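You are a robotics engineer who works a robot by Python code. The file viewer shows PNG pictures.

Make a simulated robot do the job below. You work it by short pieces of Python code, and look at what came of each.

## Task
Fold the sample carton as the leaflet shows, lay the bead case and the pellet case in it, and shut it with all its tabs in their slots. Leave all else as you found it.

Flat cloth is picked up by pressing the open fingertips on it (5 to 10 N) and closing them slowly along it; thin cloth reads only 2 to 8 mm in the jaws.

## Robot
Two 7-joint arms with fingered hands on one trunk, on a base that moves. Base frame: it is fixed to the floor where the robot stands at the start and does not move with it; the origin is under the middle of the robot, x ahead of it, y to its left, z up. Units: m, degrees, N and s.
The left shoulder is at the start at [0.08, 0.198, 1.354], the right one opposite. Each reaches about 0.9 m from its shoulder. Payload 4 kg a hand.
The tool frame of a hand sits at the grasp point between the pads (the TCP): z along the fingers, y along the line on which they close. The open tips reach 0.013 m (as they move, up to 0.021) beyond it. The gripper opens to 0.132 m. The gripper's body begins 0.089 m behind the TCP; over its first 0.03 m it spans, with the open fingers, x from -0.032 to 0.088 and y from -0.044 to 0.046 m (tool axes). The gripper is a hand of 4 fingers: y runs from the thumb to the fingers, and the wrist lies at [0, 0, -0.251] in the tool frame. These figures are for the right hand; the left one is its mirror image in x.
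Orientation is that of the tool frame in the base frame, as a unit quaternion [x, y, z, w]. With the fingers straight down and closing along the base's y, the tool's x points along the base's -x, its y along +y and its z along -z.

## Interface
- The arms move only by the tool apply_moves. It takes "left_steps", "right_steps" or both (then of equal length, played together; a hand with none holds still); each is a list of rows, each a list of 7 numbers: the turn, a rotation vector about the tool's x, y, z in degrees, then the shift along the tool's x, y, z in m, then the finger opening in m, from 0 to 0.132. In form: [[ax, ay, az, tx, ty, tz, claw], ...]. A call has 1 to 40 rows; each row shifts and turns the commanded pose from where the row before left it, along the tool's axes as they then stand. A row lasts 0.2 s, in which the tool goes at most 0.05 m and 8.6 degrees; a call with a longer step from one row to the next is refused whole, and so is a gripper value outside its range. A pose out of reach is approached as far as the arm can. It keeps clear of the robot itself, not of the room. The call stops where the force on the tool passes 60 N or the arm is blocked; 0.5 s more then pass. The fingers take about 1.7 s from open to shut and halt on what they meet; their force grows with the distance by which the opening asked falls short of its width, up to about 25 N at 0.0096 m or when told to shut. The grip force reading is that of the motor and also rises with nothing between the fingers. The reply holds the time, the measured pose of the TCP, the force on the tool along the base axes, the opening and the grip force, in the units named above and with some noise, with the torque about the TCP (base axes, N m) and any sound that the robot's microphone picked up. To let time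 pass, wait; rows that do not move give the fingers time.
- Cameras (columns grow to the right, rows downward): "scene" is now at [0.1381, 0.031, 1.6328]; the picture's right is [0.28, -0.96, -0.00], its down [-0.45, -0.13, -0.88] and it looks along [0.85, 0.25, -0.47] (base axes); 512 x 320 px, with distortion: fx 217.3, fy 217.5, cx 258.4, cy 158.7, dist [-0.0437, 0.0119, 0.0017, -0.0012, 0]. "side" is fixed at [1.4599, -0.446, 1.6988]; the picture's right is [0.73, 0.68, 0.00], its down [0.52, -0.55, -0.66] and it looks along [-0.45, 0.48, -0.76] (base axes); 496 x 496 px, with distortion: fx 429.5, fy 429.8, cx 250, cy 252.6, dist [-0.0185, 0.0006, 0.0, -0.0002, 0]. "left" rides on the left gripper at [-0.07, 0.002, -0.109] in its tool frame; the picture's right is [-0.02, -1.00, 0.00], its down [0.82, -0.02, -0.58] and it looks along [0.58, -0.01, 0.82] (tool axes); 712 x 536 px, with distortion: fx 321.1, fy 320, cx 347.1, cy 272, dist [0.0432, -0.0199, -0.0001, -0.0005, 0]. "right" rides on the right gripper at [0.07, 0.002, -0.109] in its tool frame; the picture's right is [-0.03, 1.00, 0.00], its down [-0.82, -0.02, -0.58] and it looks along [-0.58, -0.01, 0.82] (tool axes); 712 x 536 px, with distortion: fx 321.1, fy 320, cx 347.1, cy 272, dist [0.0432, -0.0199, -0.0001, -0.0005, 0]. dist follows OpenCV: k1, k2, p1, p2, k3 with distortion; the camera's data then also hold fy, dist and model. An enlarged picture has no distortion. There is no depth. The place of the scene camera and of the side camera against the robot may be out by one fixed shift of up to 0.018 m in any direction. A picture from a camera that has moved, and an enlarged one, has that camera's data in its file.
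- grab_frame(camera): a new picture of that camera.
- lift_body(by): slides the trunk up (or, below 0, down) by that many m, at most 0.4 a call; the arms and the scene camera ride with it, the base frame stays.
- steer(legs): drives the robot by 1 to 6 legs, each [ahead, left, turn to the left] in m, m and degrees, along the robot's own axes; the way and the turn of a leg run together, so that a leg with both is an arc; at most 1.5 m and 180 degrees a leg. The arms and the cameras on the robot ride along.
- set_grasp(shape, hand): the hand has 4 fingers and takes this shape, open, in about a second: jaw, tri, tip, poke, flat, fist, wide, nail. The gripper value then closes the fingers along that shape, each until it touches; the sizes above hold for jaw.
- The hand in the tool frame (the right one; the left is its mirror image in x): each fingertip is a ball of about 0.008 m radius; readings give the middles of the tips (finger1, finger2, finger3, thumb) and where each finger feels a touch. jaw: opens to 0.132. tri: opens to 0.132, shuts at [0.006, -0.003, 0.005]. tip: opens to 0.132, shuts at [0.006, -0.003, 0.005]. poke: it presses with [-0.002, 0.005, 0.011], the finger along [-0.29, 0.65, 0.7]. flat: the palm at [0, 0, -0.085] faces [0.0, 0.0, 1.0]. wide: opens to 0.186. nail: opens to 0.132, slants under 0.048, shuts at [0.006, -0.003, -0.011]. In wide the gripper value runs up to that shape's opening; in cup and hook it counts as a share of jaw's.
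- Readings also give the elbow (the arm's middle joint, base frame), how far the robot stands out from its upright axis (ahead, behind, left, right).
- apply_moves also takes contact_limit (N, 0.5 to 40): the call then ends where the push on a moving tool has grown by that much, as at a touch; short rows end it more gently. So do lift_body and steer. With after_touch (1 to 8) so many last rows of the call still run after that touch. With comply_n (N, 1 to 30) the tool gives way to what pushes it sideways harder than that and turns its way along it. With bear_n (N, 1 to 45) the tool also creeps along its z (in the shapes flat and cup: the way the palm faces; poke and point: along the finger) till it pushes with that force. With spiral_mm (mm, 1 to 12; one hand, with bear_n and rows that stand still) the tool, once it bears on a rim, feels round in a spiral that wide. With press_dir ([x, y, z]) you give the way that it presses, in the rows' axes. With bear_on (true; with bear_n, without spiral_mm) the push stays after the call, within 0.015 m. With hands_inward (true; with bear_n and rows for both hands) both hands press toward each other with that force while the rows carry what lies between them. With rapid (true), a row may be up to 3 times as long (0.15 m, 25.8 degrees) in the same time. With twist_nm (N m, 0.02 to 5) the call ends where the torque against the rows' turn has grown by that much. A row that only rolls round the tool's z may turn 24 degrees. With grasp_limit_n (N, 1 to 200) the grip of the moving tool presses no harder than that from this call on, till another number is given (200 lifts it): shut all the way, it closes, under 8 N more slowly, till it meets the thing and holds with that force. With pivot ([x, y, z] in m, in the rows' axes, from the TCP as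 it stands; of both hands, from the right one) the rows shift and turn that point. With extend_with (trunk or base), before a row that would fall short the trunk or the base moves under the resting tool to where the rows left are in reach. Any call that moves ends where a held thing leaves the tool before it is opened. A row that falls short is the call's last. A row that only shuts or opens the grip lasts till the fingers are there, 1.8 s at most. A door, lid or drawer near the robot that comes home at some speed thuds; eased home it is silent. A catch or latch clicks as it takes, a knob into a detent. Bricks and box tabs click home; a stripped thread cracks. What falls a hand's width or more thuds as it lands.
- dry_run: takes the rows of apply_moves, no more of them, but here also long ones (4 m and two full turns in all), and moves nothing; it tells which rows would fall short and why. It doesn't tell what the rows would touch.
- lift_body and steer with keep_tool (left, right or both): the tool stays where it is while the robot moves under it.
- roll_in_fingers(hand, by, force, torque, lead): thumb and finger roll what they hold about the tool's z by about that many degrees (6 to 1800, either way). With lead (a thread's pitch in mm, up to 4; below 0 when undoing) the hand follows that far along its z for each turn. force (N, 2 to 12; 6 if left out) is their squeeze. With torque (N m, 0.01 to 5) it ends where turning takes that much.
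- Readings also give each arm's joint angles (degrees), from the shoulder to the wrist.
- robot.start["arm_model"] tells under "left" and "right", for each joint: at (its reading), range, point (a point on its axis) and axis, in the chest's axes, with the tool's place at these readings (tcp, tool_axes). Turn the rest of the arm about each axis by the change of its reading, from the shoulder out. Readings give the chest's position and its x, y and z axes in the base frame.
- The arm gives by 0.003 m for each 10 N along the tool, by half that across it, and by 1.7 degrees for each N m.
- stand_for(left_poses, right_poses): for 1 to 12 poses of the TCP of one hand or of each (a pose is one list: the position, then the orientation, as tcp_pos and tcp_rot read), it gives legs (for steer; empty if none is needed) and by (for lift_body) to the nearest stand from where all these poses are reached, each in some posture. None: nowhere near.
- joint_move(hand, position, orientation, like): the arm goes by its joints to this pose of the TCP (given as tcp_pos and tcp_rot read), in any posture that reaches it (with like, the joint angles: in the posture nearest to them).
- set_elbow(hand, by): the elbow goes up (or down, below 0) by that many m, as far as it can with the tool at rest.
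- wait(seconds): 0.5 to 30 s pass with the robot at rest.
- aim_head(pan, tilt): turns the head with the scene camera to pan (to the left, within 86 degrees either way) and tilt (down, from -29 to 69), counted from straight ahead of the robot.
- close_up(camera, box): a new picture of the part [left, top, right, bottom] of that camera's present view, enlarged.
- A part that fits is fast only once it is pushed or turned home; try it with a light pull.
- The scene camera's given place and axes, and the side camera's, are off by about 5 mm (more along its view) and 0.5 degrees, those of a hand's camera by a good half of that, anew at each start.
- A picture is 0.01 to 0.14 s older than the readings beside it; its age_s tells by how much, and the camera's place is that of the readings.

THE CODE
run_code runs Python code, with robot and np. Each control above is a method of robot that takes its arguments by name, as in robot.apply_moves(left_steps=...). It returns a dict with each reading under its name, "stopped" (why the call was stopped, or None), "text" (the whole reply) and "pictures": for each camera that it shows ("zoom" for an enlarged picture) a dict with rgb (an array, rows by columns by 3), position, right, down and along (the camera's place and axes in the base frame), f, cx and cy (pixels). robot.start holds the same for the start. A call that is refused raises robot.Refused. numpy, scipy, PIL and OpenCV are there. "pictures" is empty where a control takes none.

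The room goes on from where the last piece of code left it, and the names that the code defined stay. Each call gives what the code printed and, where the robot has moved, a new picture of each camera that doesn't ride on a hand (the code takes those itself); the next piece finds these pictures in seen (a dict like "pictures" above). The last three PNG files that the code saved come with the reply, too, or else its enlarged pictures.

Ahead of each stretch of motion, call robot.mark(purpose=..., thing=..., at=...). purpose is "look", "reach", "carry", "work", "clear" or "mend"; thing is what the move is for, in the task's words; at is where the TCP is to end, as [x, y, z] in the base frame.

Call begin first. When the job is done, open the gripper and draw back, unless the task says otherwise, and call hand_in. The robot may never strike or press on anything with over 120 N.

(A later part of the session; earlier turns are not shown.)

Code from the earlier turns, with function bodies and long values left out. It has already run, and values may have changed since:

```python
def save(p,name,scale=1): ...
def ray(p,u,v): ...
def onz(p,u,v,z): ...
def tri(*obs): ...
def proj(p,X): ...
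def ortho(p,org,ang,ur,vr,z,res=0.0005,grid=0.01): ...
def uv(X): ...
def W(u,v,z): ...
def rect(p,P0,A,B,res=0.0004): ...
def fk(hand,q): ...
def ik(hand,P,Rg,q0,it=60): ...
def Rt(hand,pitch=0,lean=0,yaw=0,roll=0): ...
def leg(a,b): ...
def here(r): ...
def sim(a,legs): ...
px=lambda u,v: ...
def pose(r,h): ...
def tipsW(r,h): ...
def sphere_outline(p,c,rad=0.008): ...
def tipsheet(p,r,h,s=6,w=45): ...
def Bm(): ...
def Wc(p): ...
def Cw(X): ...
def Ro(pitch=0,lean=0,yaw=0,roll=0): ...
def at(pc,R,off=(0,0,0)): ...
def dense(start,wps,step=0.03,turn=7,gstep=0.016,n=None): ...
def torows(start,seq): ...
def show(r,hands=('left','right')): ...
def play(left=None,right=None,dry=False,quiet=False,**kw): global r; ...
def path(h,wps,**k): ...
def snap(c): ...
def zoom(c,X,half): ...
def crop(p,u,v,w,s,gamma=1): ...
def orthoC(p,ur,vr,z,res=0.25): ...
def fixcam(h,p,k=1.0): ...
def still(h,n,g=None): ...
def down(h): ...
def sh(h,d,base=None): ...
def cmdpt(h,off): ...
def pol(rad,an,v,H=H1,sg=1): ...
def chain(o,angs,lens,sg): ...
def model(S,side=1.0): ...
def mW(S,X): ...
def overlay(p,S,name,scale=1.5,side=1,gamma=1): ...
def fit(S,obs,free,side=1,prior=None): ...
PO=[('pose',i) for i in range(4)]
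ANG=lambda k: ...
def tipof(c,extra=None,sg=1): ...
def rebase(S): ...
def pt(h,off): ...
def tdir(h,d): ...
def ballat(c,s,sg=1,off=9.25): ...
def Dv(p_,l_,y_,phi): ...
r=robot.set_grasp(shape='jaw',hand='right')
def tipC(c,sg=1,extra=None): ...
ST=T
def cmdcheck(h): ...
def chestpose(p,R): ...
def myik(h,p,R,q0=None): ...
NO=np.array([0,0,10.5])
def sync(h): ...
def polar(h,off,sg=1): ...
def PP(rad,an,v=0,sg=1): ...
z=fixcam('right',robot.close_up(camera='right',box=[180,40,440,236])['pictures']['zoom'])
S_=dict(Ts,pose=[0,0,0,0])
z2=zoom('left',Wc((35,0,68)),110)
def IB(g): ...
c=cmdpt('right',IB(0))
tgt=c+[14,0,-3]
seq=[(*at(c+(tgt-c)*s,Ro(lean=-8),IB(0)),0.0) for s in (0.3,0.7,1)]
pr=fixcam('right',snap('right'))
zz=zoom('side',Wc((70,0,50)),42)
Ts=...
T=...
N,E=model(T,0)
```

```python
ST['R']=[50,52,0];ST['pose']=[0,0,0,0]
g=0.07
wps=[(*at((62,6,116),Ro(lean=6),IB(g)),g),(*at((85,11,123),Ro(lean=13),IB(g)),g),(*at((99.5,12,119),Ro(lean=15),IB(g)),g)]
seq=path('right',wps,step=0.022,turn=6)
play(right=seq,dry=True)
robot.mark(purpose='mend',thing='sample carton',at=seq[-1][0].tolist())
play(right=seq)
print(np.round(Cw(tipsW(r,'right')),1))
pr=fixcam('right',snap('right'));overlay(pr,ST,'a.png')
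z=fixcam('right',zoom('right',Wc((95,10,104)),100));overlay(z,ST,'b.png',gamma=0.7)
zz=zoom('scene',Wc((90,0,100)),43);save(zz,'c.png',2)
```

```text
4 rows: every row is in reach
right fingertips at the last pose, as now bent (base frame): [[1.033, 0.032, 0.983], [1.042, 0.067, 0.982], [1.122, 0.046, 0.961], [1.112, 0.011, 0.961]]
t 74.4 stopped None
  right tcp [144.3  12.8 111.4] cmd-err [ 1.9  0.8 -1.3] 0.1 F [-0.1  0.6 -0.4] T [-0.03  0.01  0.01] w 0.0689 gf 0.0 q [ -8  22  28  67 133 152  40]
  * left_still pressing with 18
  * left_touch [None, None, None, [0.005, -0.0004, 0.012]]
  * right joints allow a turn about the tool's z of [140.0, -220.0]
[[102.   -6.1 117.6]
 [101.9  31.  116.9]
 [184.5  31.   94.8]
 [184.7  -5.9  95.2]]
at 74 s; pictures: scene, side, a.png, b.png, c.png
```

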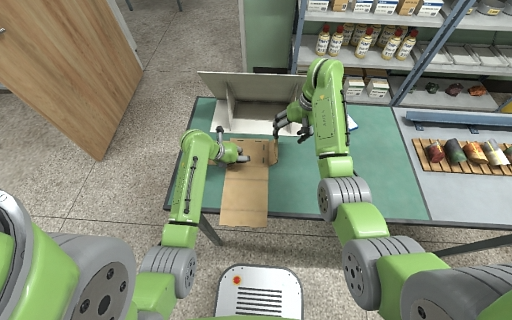

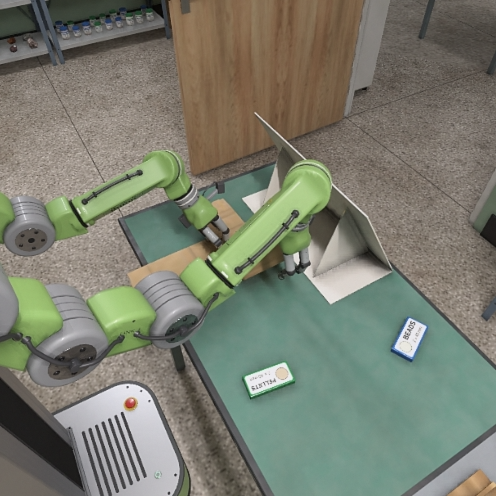

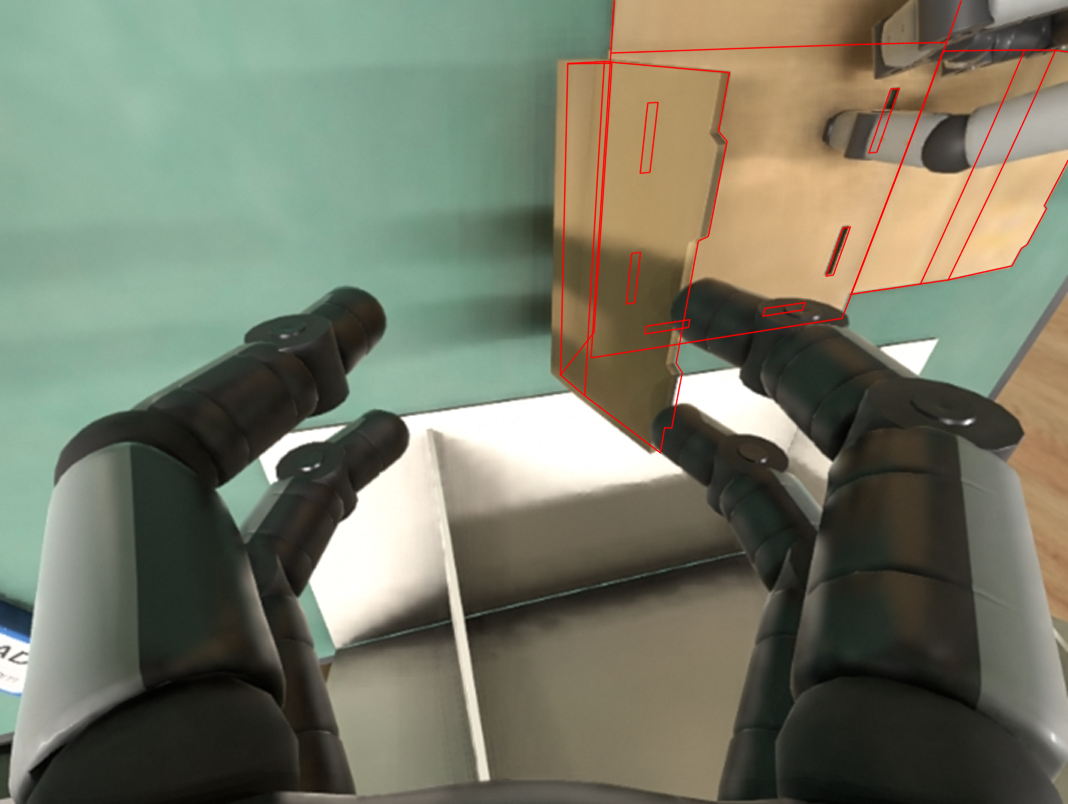

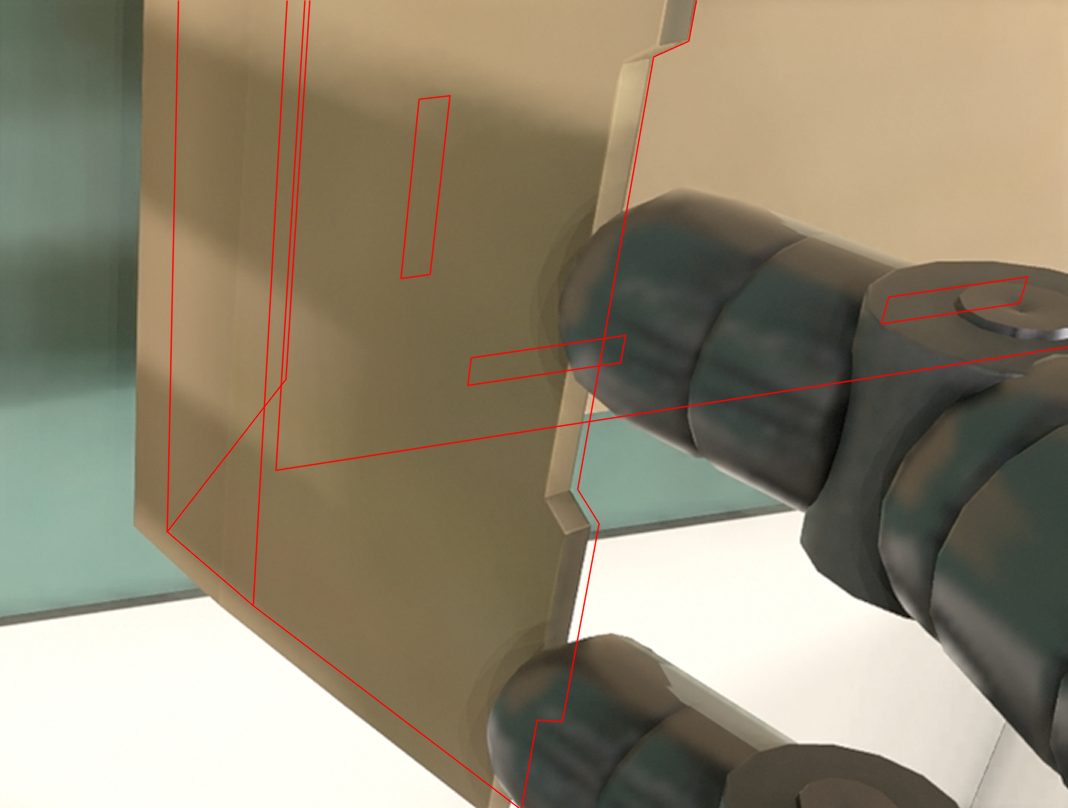

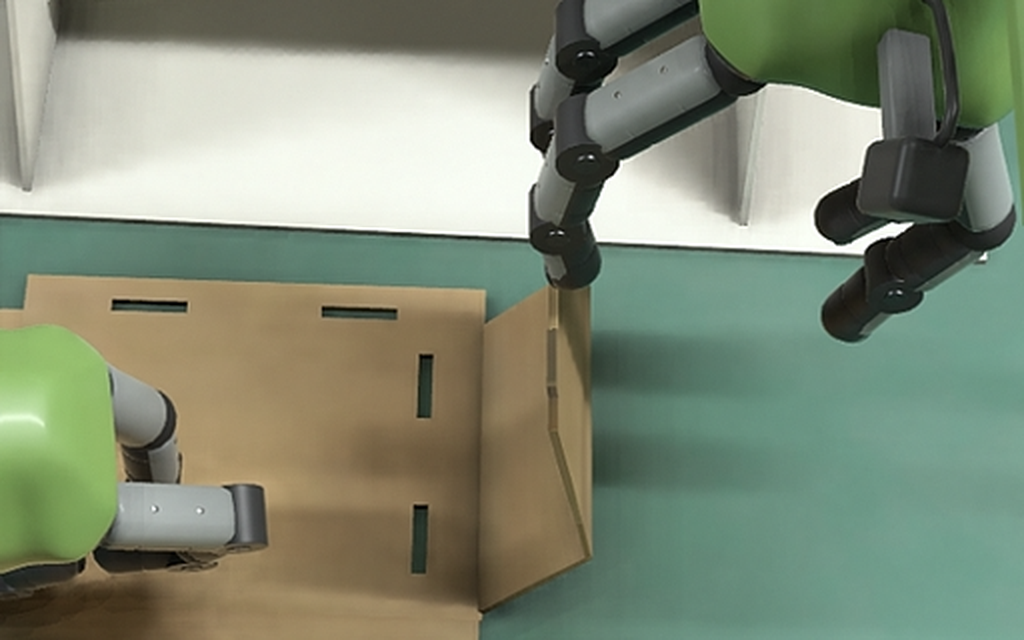

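```python
def edgeball(c,lean,sg=1):
    t=tipC(c,sg);a=np.radians(7+lean);return t+8.5*np.array([sg*np.sin(a),np.cos(a)])
keys=[((50,52,0),15),((54,66,5),13),((60,82,9),10),((65,97,14),7),((68,112,21),3),((70,122,28),1)]
for k in keys: print(k,tipC(k[0]),edgeball(*k))
off=np.array([-0.5,1.0])
wps=[]
for k in keys[:4]:
    b=edgeball(*k)+off;wps.append((*at((b[0],12,b[1]),Ro(lean=k[1]),IB(g)),g))
b=edgeball(*keys[0])+off
seq=[wps[0],(*at((b[0]-1.5,12,b[1]-2.5),Ro(lean=15),IB(g)),g)]
seq+=dense(seq[-1],wps[1:],step=0.011)
robot.mark(purpose='work',thing='sample carton',at=seq[-1][0].tolist())
play(right=seq+[seq[-1]]*3)
print(np.round(Cw(tipsW(r,'right')),1))
ST['R']=[65,97,14]
pr=fixcam('right',snap('right'));overlay(pr,ST,'a.png',side=-1)
zz=zoom('side',Wc((70,0,50)),42);overlay(zz,dict(ST,pose=[4.5,9.8,0,-0.5]),'c.png',2,side=-1)
```

```text
((50, 52, 0), 15) [ 94.7039 106.0014] [ 97.8881 113.8825]
((54, 66, 5), 13) [68.1217 97.9513] [ 71.0288 105.9387]
((60, 82, 9), 10) [43.2461 79.1305] [45.7313 87.2591]
((65, 97, 14), 7) [30.1851 54.3861] [32.2415 62.6336]
((68, 112, 21), 3) [30.0689 28.0156] [31.5449 36.3865]
((70, 122, 28), 1) [37.2348 10.379 ] [38.4178 18.7963]
t 77.2 stopped None
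  right tcp [74.6 12.8 62.6] cmd-err [-0.4  0.8 -0.8] 0.3 F [-0.3  0.4  1.3] T [-0.01  0.02  0.  ] w 0.0692 gf 0.0 q [-19  28  17  64 136 136  58]
  * left_mean force [0.24, -0.72, 18.14]
  * left_still pressing with 18
  * left_touch [None, None, None, [0.006, -0.0006, 0.013]]
  * right_mean force [0.09, -0.24, 0.27]
  * right joints allow a turn about the tool's z of [110.0, -240.0]
[[ 32.   -6.2  62.8]
 [ 31.9  30.9  62.3]
 [116.8  31.1  51.9]
 [116.9  -5.8  52.1]]
at 77 s; pictures: scene, side, a.png, c.png
```

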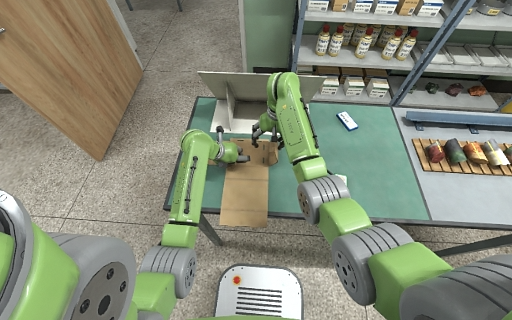

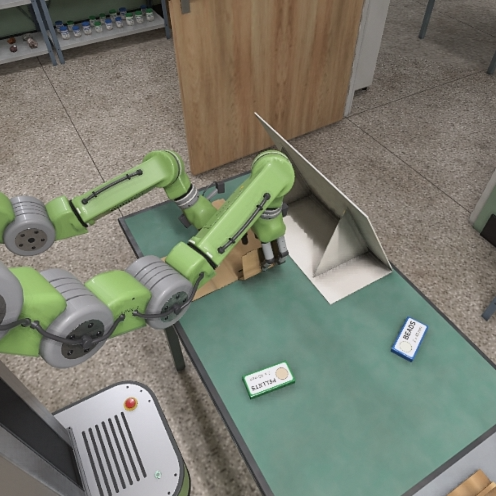

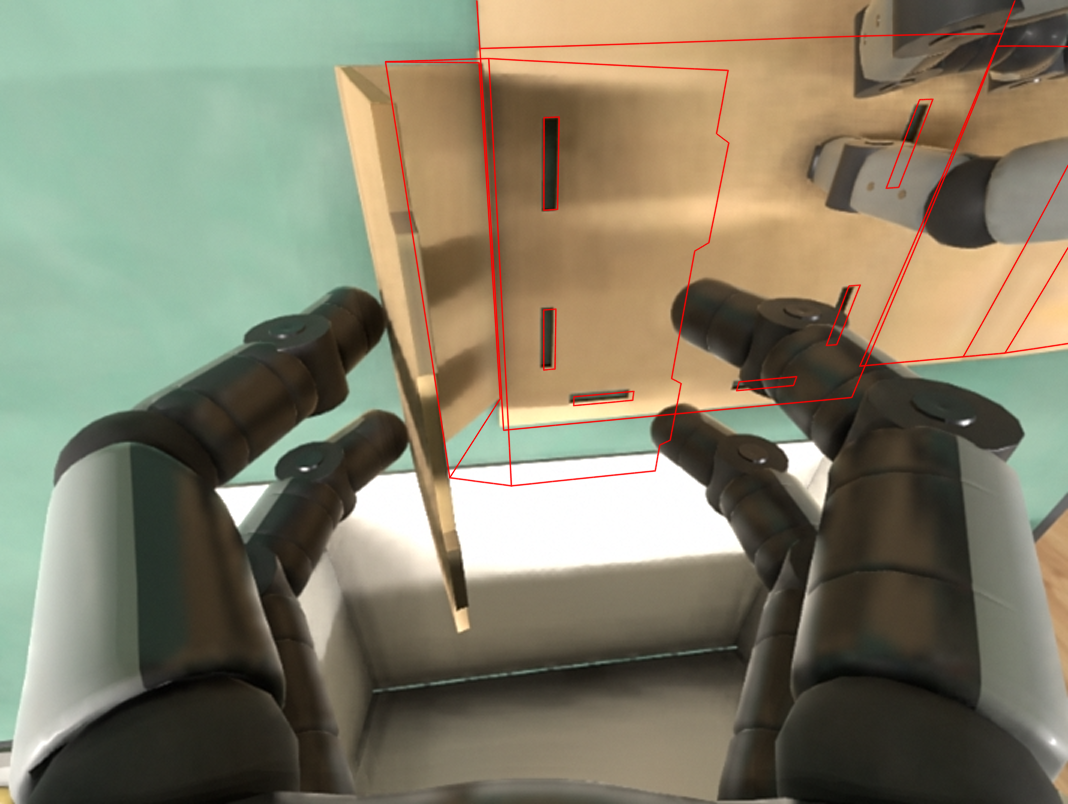

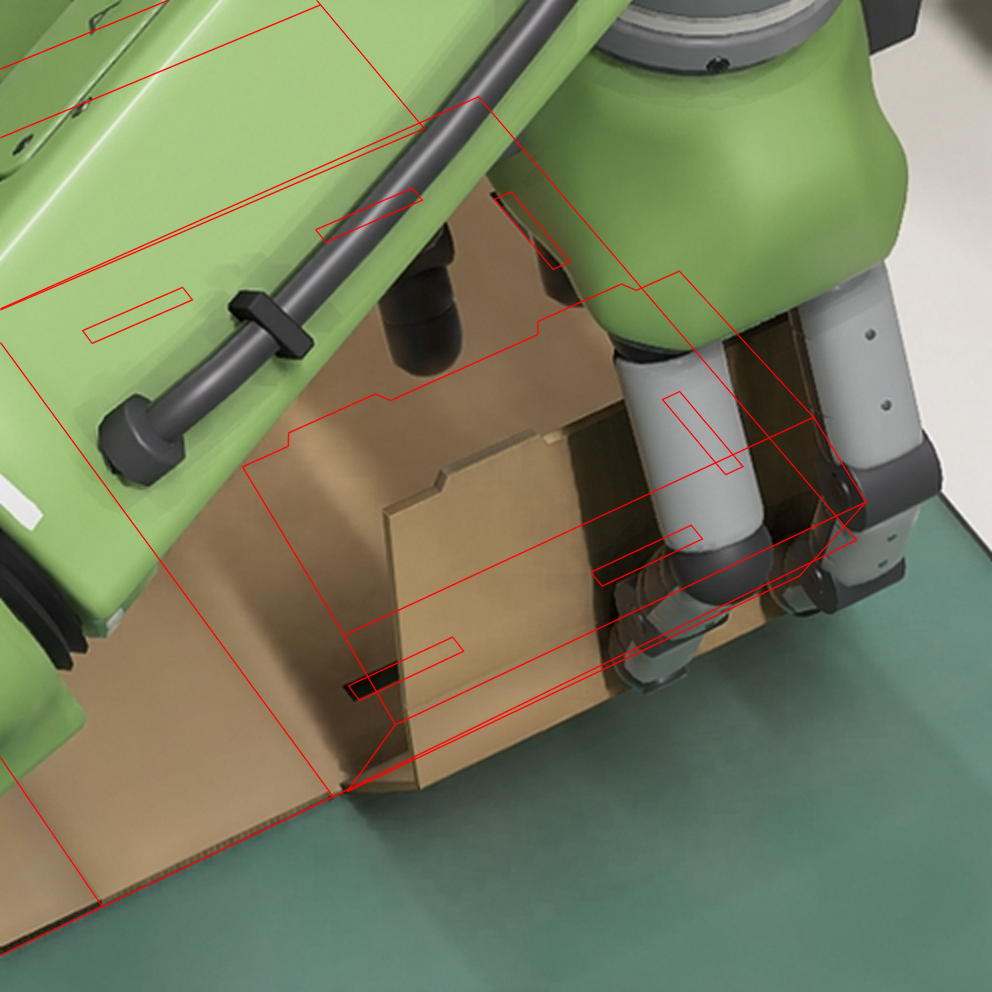

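```python
def toolpt(h,p,r_,uvp,x):
    P,R=pose(r_,h);o,dd=ray(p,uvp[0]/1.5,uvp[1]/1.5);o=R.T@(o-P);dd=R.T@dd;return np.round((o+dd*(x/1000-o[0])/dd[0])*1000,1)
for n,pip,dip in (('g132',(960,412),(897,315)),('g69',(950,403),(802,313)),('g0',(772,378),(633,312)),('nail45',(1010,423),(798,328))):
    print(n,toolpt('right',pr,r,pip,29),toolpt('right',pr,r,dip,28))
print('far DIP g69',toolpt('right',pr,r,(762,453),-8))
```

```text
g132 [ 29.   54.6 -53.8] [ 28.   66.9 -22.2]
g69 [ 29.   54.8 -51.8] [ 28.   51.2 -20.1]
g0 [ 29.   35.3 -44.5] [ 28.   20.6 -17.2]
nail45 [ 29.   58.7 -56.3] [ 28.   47.6 -26.3]
far DIP g69 [ -8.   53.9 -17.6]
at 77 s; pictures: none, as the robot has not moved
```

```python
ST['R']=[50,52,0]
wps=[(*at((90,12,98),Ro(lean=4)),0.045),(*at((95.5,12,123),Ro(lean=2)),0.016),(*at((95.8,12,111),Ro(lean=2),NO),0.0)]
seq=path('right',wps,step=0.02,gstep=0.011)
robot.mark(purpose='mend',thing='sample carton',at=seq[-1][0].tolist())
play(right=seq+[seq[-1]]*2)
print(pt('right',NO),r['right_fingertips'])
pr=fixcam('right',snap('right'));overlay(pr,ST,'a.png')
z=fixcam('right',zoom('right',Wc((95,10,104)),100));overlay(z,ST,'b.png',gamma=0.7)
keys=[(50,52,0),(25,68,6),(0,85,10),(0,80,25),(0,72,45),(0,68,62),(0,68,78)]
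for k in keys: print(k,tipC(k))
```

```text
t 80.2 stopped None
  right tcp [ 97.4  12.3 120.4] cmd-err [ 1.2  0.3 -1.1] 0.2 F [ 0.4  0.6 -0.7] T [-0.04  0.04  0.02] w 0.0001 gf 25.0 q [-20  26  30  59 117 154  43]
  * left_mean force [-0.18, -0.55, 18.26]
  * left_still pressing with 18
  * left_touch [None, None, None, [0.0066, 0.0, 0.0136]]
  * right_mean force [-0.08, -0.33, 0.22]
  * right joints allow a turn about the tool's z of [130.0, -240.0]
[ 96.9835  12.3206 109.9068] [[0.0187, 0.006, 0.0052], [-0.0179, 0.0039, 0.0044], [-0.0187, -0.0042, 0.0036], [0.018, -0.0029, 0.0037]]
(50, 52, 0) [ 94.7039 106.0014]
(25, 68, 6) [113.0125  90.3988]
(0, 85, 10) [123.7289  70.4855]
(0, 80, 25) [116.9614  68.7595]
(0, 72, 45) [110.0078  64.376 ]
(0, 68, 62) [101.9741  57.7129]
(0, 68, 78) [92.7548 47.4737]
at 80 s; pictures: scene, side, a.png, b.png
```

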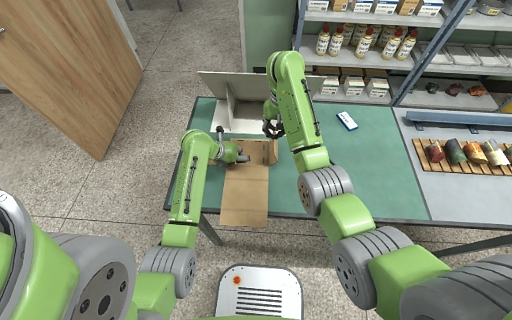

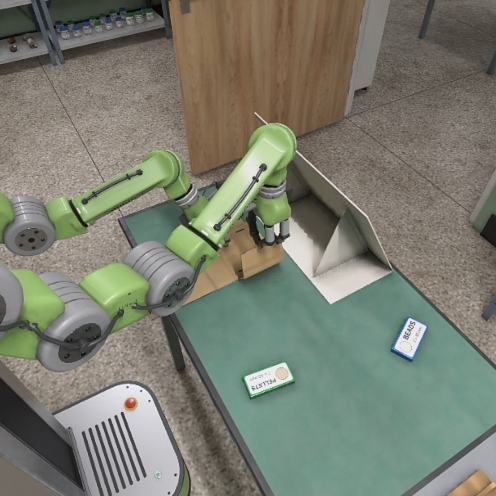

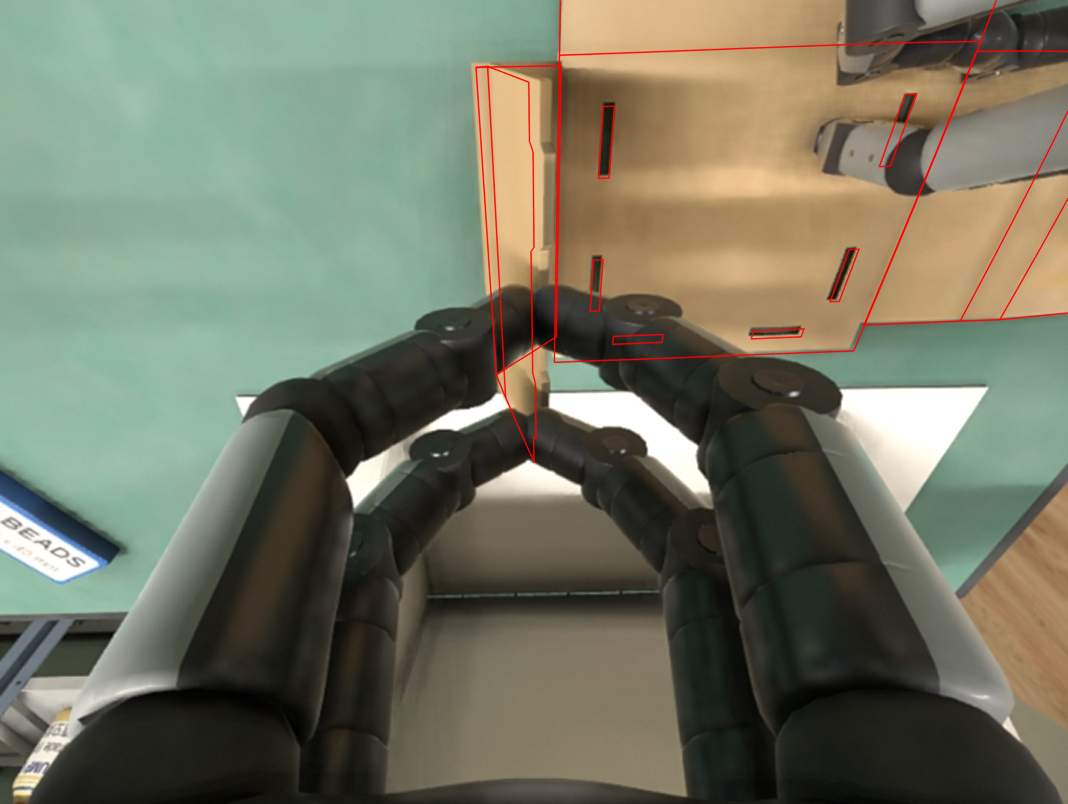

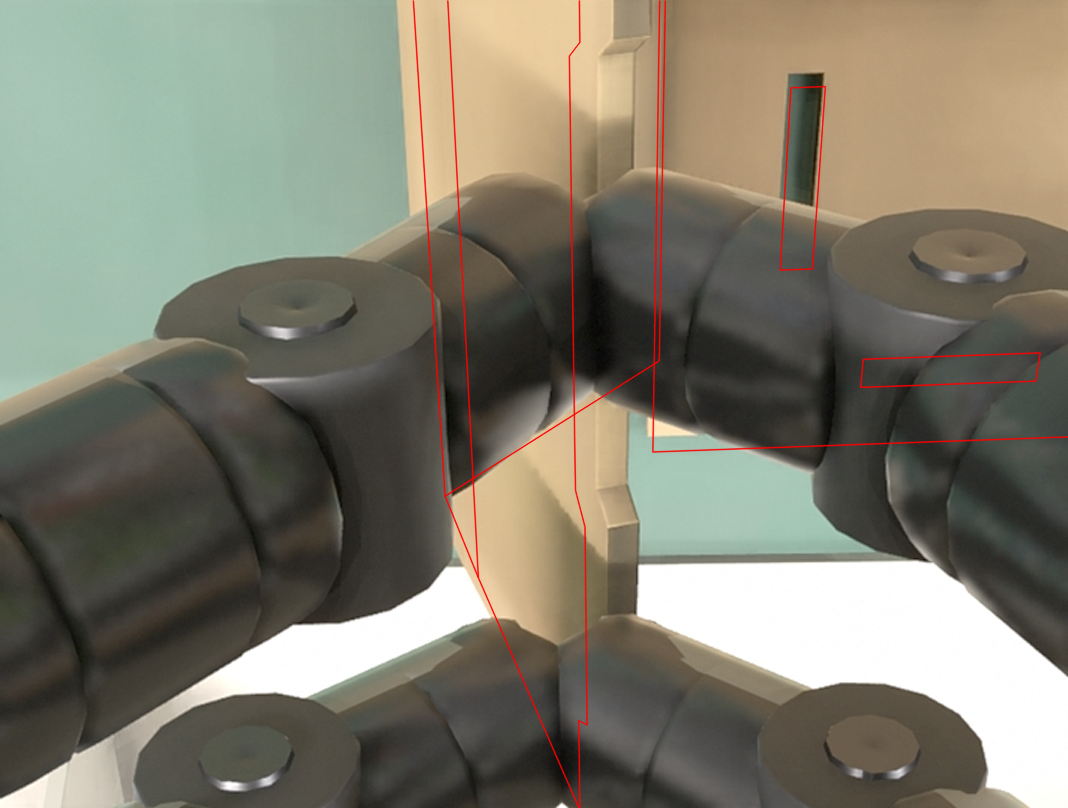

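```python
Rn=Ro(lean=2)
seq=[(*at(p_,Rn,NO),0.0) for p_ in ((92.3,12,110),(92.3,12,106),(93,12,102.5))]
seq+=dense(seq[-1],[(*at((112,12,89.5),Rn,NO),0.0),(*at((122,12,72),Rn,NO),0.0)],step=0.009)
robot.mark(purpose='work',thing='sample carton',at=seq[-1][0].tolist())
play(right=seq+[seq[-1]]*3)
print(pt('right',NO))
ST['R']=[2,85,10]
pr=fixcam('right',snap('right'));overlay(pr,ST,'a.png')
zz=zoom('scene',Wc((100,0,40)),43);save(zz,'b.png',2)
pl=fixcam('left',snap('left'));overlay(pl,ST,'c.png')
```

```text
t 82.7 stopped None
  right tcp [122.8  12.7  83.3] cmd-err [0.5 0.7 0.8] 0.2 F [ 0.4 -0.6  0.8] T [ 0.01  0.04 -0.07] w 0.0001 gf 25.1 q [-17  25  24  63 124 146  46]
  * left_mean force [-0.08, -0.53, 17.9]
  * left_still pressing with 18
  * left_touch [None, None, None, [0.0061, 0.0, 0.0135]]
  * right_mean force [0.31, -0.35, 1.15]
  * right joints allow a turn about the tool's z of [130.0, -230.0]
[122.4712  12.717   72.8068]
at 83 s; pictures: scene, side, a.png, b.png, c.png
```

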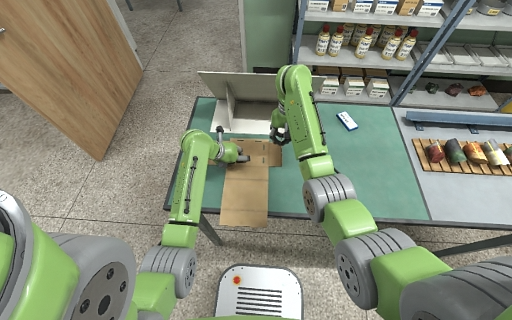

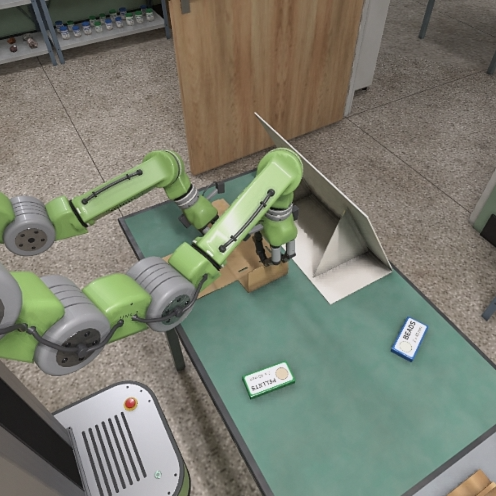

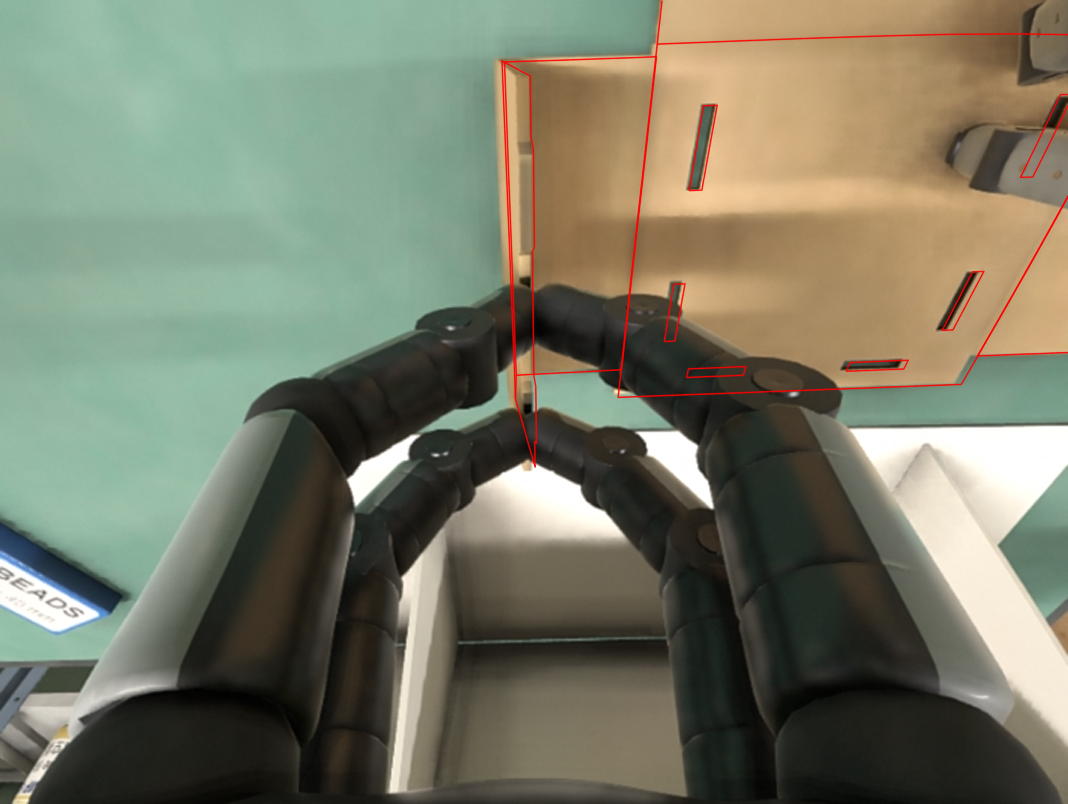

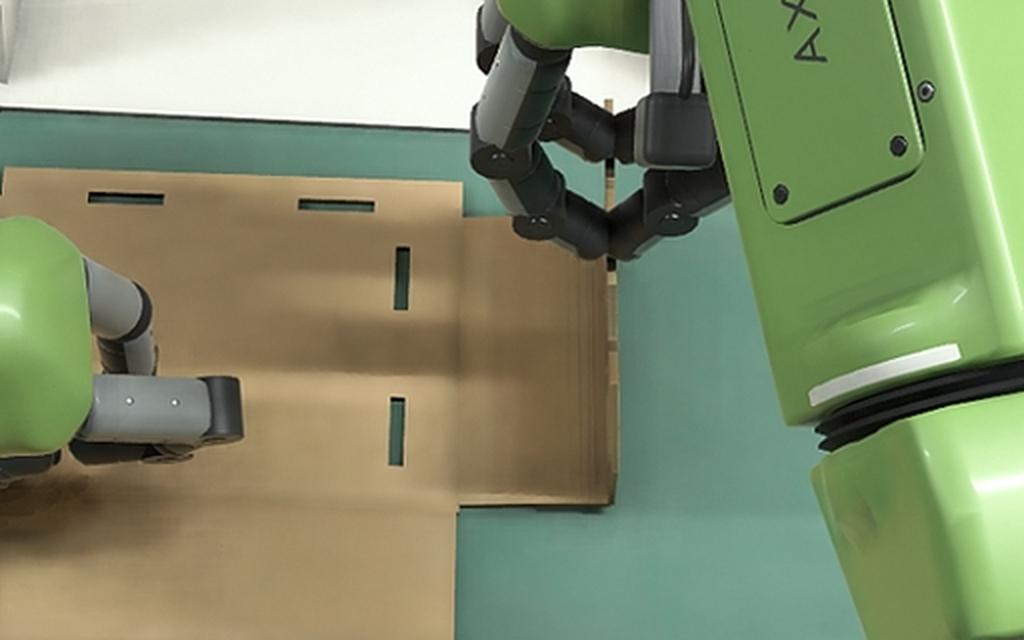

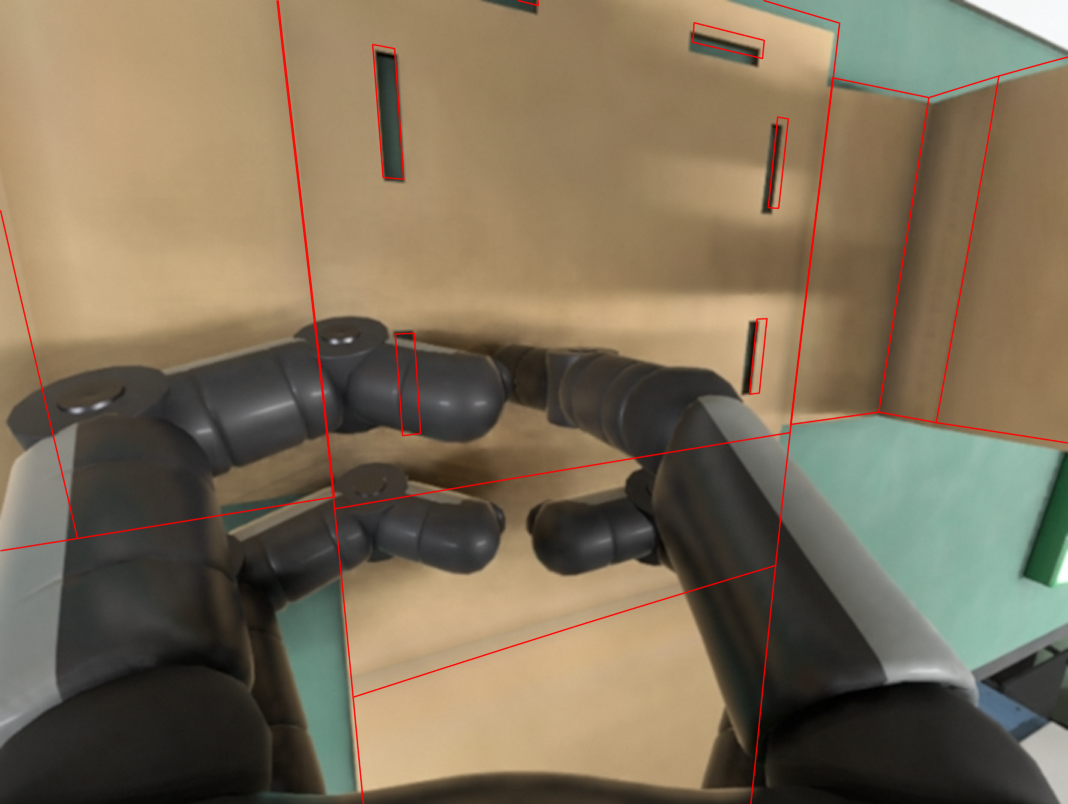

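```python
C2=np.array([126.3,1.25])
def P2(rad,an): return (C2[0]+rad*np.cos(np.radians(an)),12,C2[1]+rad*np.sin(np.radians(an)))
seq=[(*at(P2(a,b),Ro(lean=l),NO),0.0) for a,b,l in ((69.5,98,1),(68.5,103,0),(67,107,-1),(65,109,-2),(63,111,-3),(61,113,-4),(59,115,-5))]
robot.mark(purpose='work',thing='sample carton',at=seq[-1][0].tolist())
play(right=seq+[seq[-1]]*3,contact_limit=32)
print(pt('right',NO))
ST['R']=[0,68,64]
pr=fixcam('right',snap('right'));overlay(pr,ST,'a.png',side=-1)
zz=zoom('side',Wc((100,0,40)),42);save(zz,'b.png',2)
pl=fixcam('left',snap('left'));overlay(pl,ST,'c.png')
```

```text
t 85.3 stopped None
  right tcp [98.2 12.5 69.4] cmd-err [-2.2  0.5  4.2] 0.4 F [-2.7 -2.   8.9] T [0.16 0.01 0.06] w 0.0001 gf 10.2 q [-22  29  20  59 120 142  53]
  * left_mean force [0.1, 0.19, 16.91]
  * left_still pressing with 18
  * left_touch [None, None, None, [0.0062, -0.0002, 0.0114]]
  * right_mean force [-3.37, -0.95, 8.22]
  * right_touch [None, [-0.0178, 0.0008, 0.0086], None, None]
  * right joints allow a turn about the tool's z of [120.0, -240.0]
[99.0908 12.5873 58.9355]
at 85 s; pictures: scene, side, a.png, b.png, c.png
```

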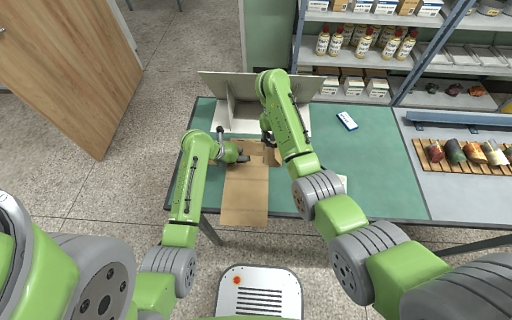

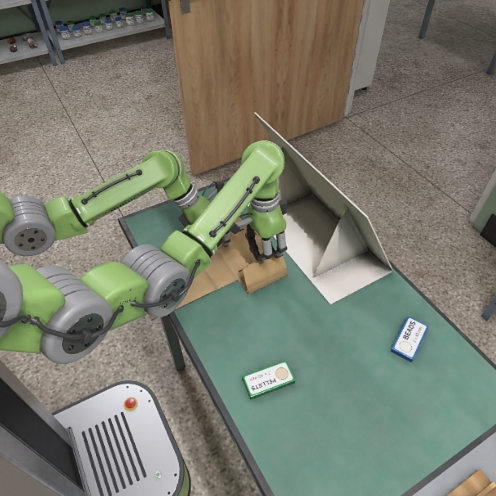

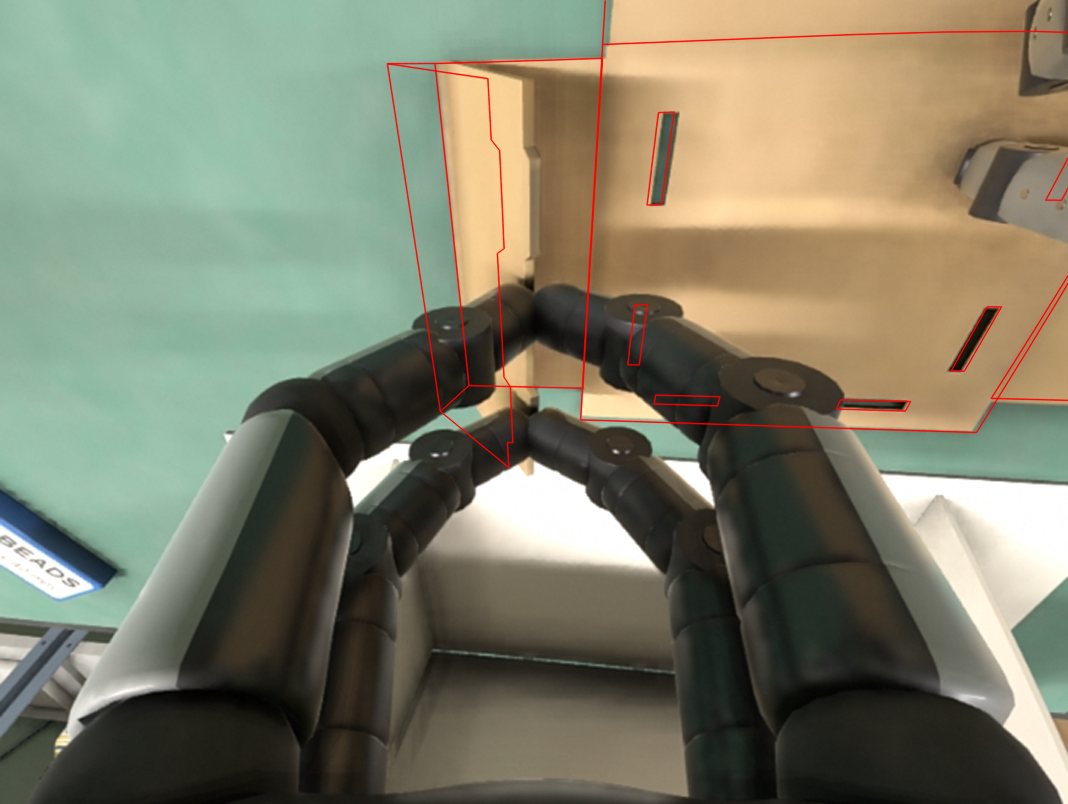

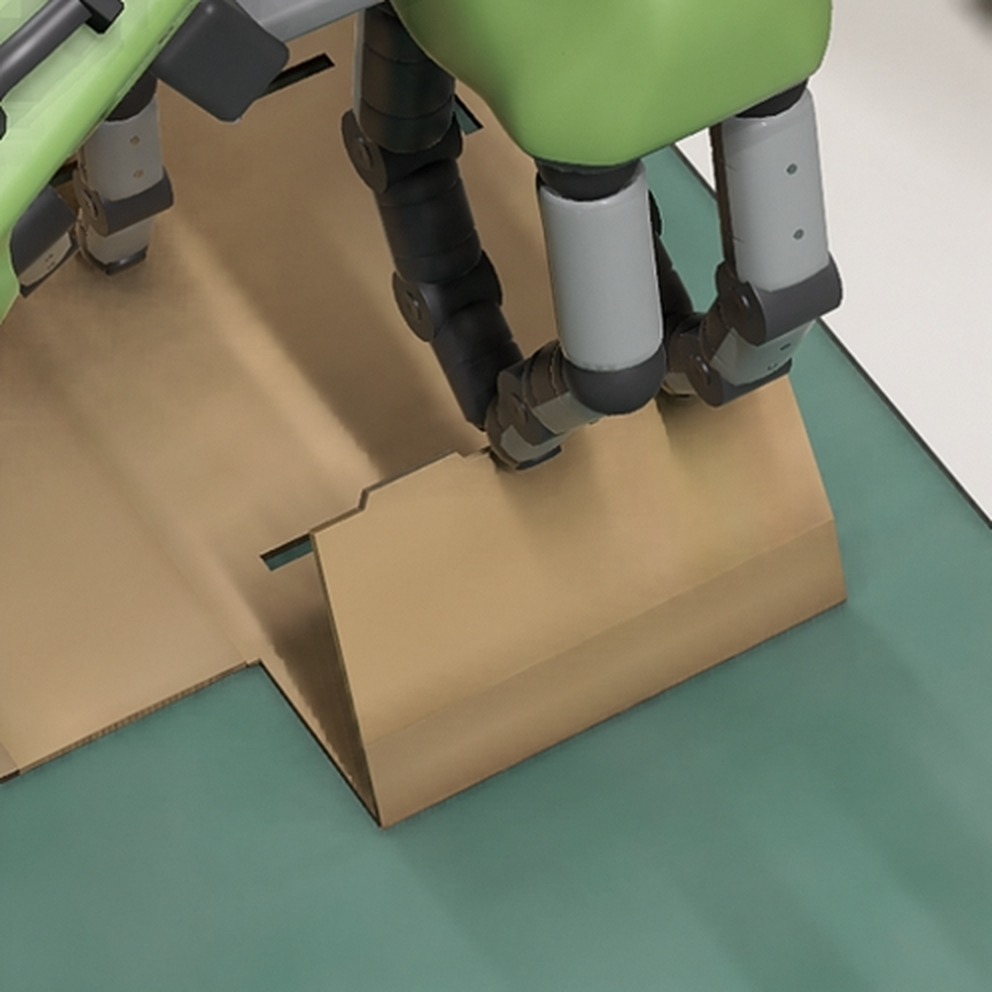

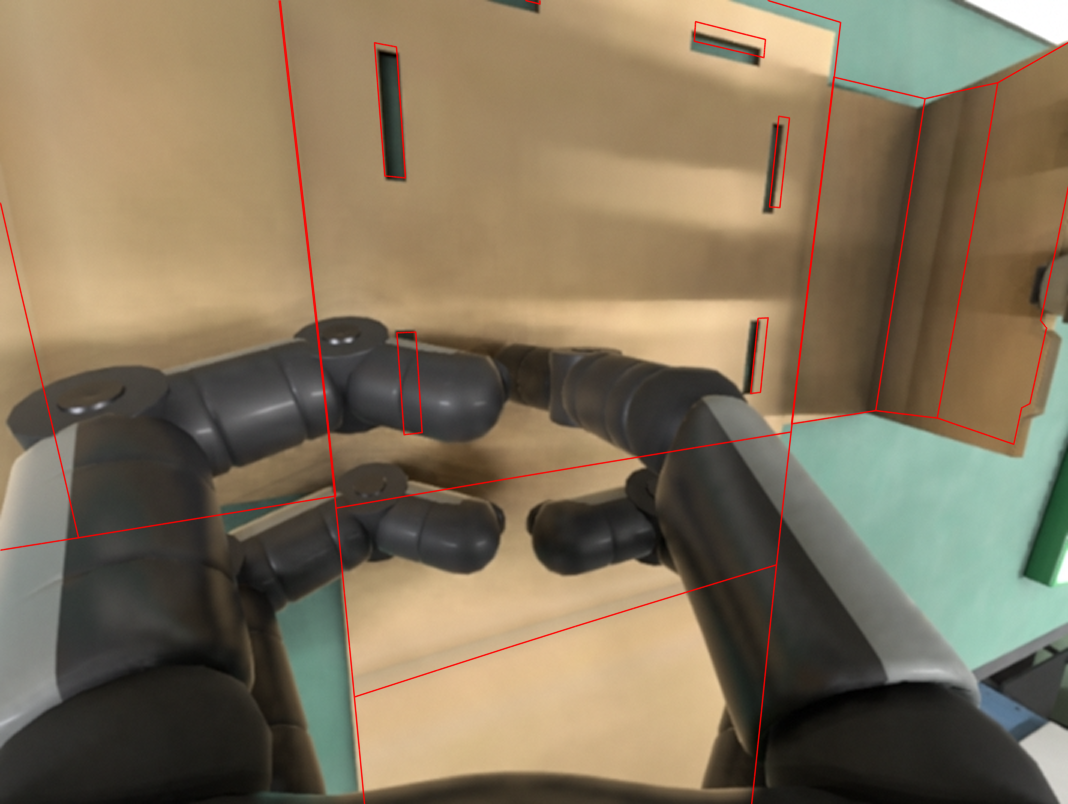

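```python
seq=[(*at(P2(a,b),Ro(lean=l),NO),0.0) for a,b,l in ((57,115.5,-6),(55,116,-8),(53.5,117,-10),(52.5,118,-12),(52,119,-13))]
robot.mark(purpose='work',thing='sample carton',at=seq[-1][0].tolist())
play(right=seq+[seq[-1]]*3)
print(pt('right',NO))
ST['R']=[0,58,82]
pr=fixcam('right',snap('right'));overlay(pr,ST,'a.png',side=-1)
zz=zoom('side',Wc((100,0,40)),42);save(zz,'b.png',2)
```

```text
t 87.4 stopped None
  right tcp [96.7 12.4 59.1] cmd-err [-2.   0.4  2.1] 0.3 F [-2.8 -1.8  3.9] T [ 0.07 -0.03  0.05] w 0.0001 gf 5.0 q [-26  33  17  54 114 140  56]
  * left_mean force [2.29, 0.05, 17.99]
  * left_still pressing with 18
  * left_touch [None, None, None, [0.0052, 0.0008, 0.0125]]
  * right_mean force [-3.91, -0.41, 6.88]
  * right_touch [None, [-0.0181, -0.0002, 0.0106], [-0.0204, -0.0026, 0.0126], None]
  * right joints allow a turn about the tool's z of [120.0, -240.0]
[99.0659 12.4652 48.8693]
at 87 s; pictures: scene, side, a.png, b.png
```

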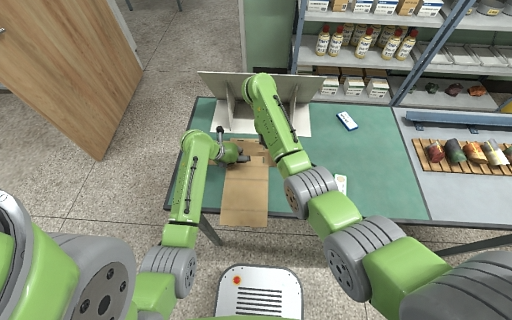

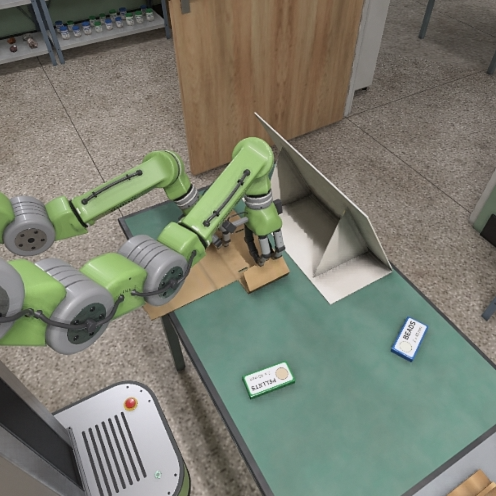

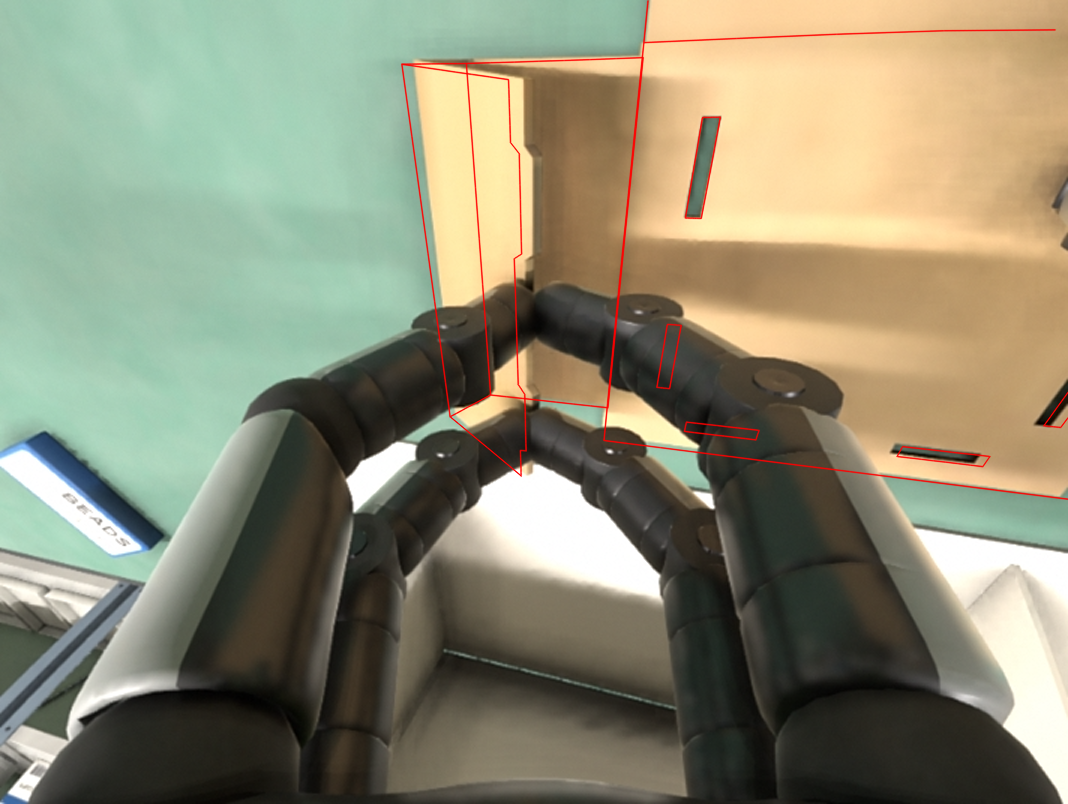

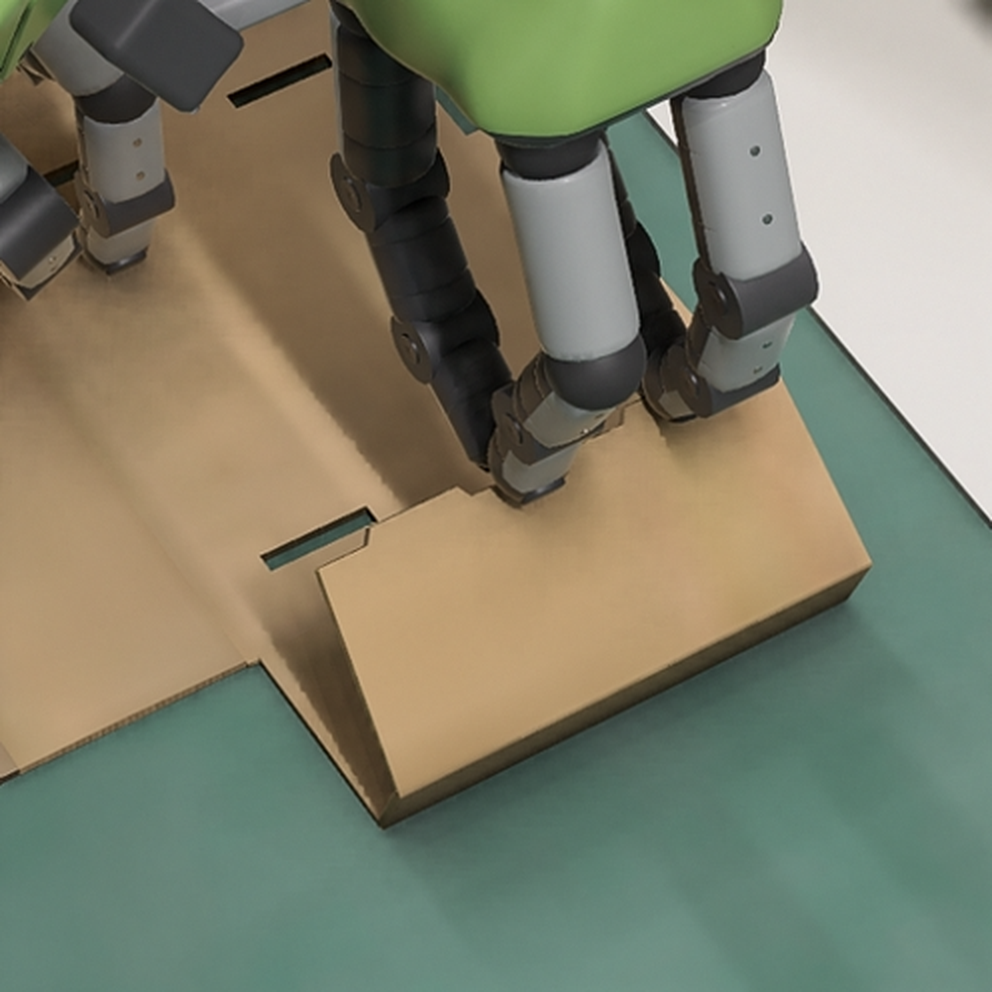

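```python
seq=[(*at(p_,Ro(lean=l),NO),0.0) for p_,l in (((97,12,41),-14),((92,12,36),-15))]
g=0.07
seq+=dense(seq[-1],[(*at((95,12,60),Ro(lean=-8),NO),0.0),(*at((96,12,98),Ro(lean=0),NO),0.0),(*at((108,12,108),Ro(lean=12),IB(g)),g)],step=0.02,gstep=0.015)
robot.mark(purpose='work',thing='sample carton',at=seq[-1][0].tolist())
play(right=seq+[seq[-1]]*2)
ST['R']=[30,48,50]
pr=fixcam('right',snap('right'));overlay(pr,ST,'a.png',side=-1)
zz=zoom('scene',Wc((100,0,40)),43);save(zz,'b.png',2)
pl=fixcam('left',snap('left'));overlay(pl,ST,'c.png')
```

```text
t 90.3 stopped None
  right tcp [151.7  11.2 101.4] cmd-err [ 0.6 -0.8 -2.6] 0.2 F [0.2 0.3 0.3] T [ 0.01 -0.01 -0.01] w 0.0691 gf 0.1 q [ -9  22  27  67 130 151  39]
  * left_mean force [0.09, -0.61, 18.24]
  * left_still pressing with 18
  * left_touch [None, None, None, [0.006, -0.0005, 0.0132]]
  * right_mean force [0.17, 0.07, 0.03]
  * right joints allow a turn about the tool's z of [140.0, -220.0]
at 90 s; pictures: scene, side, a.png, b.png, c.png
```

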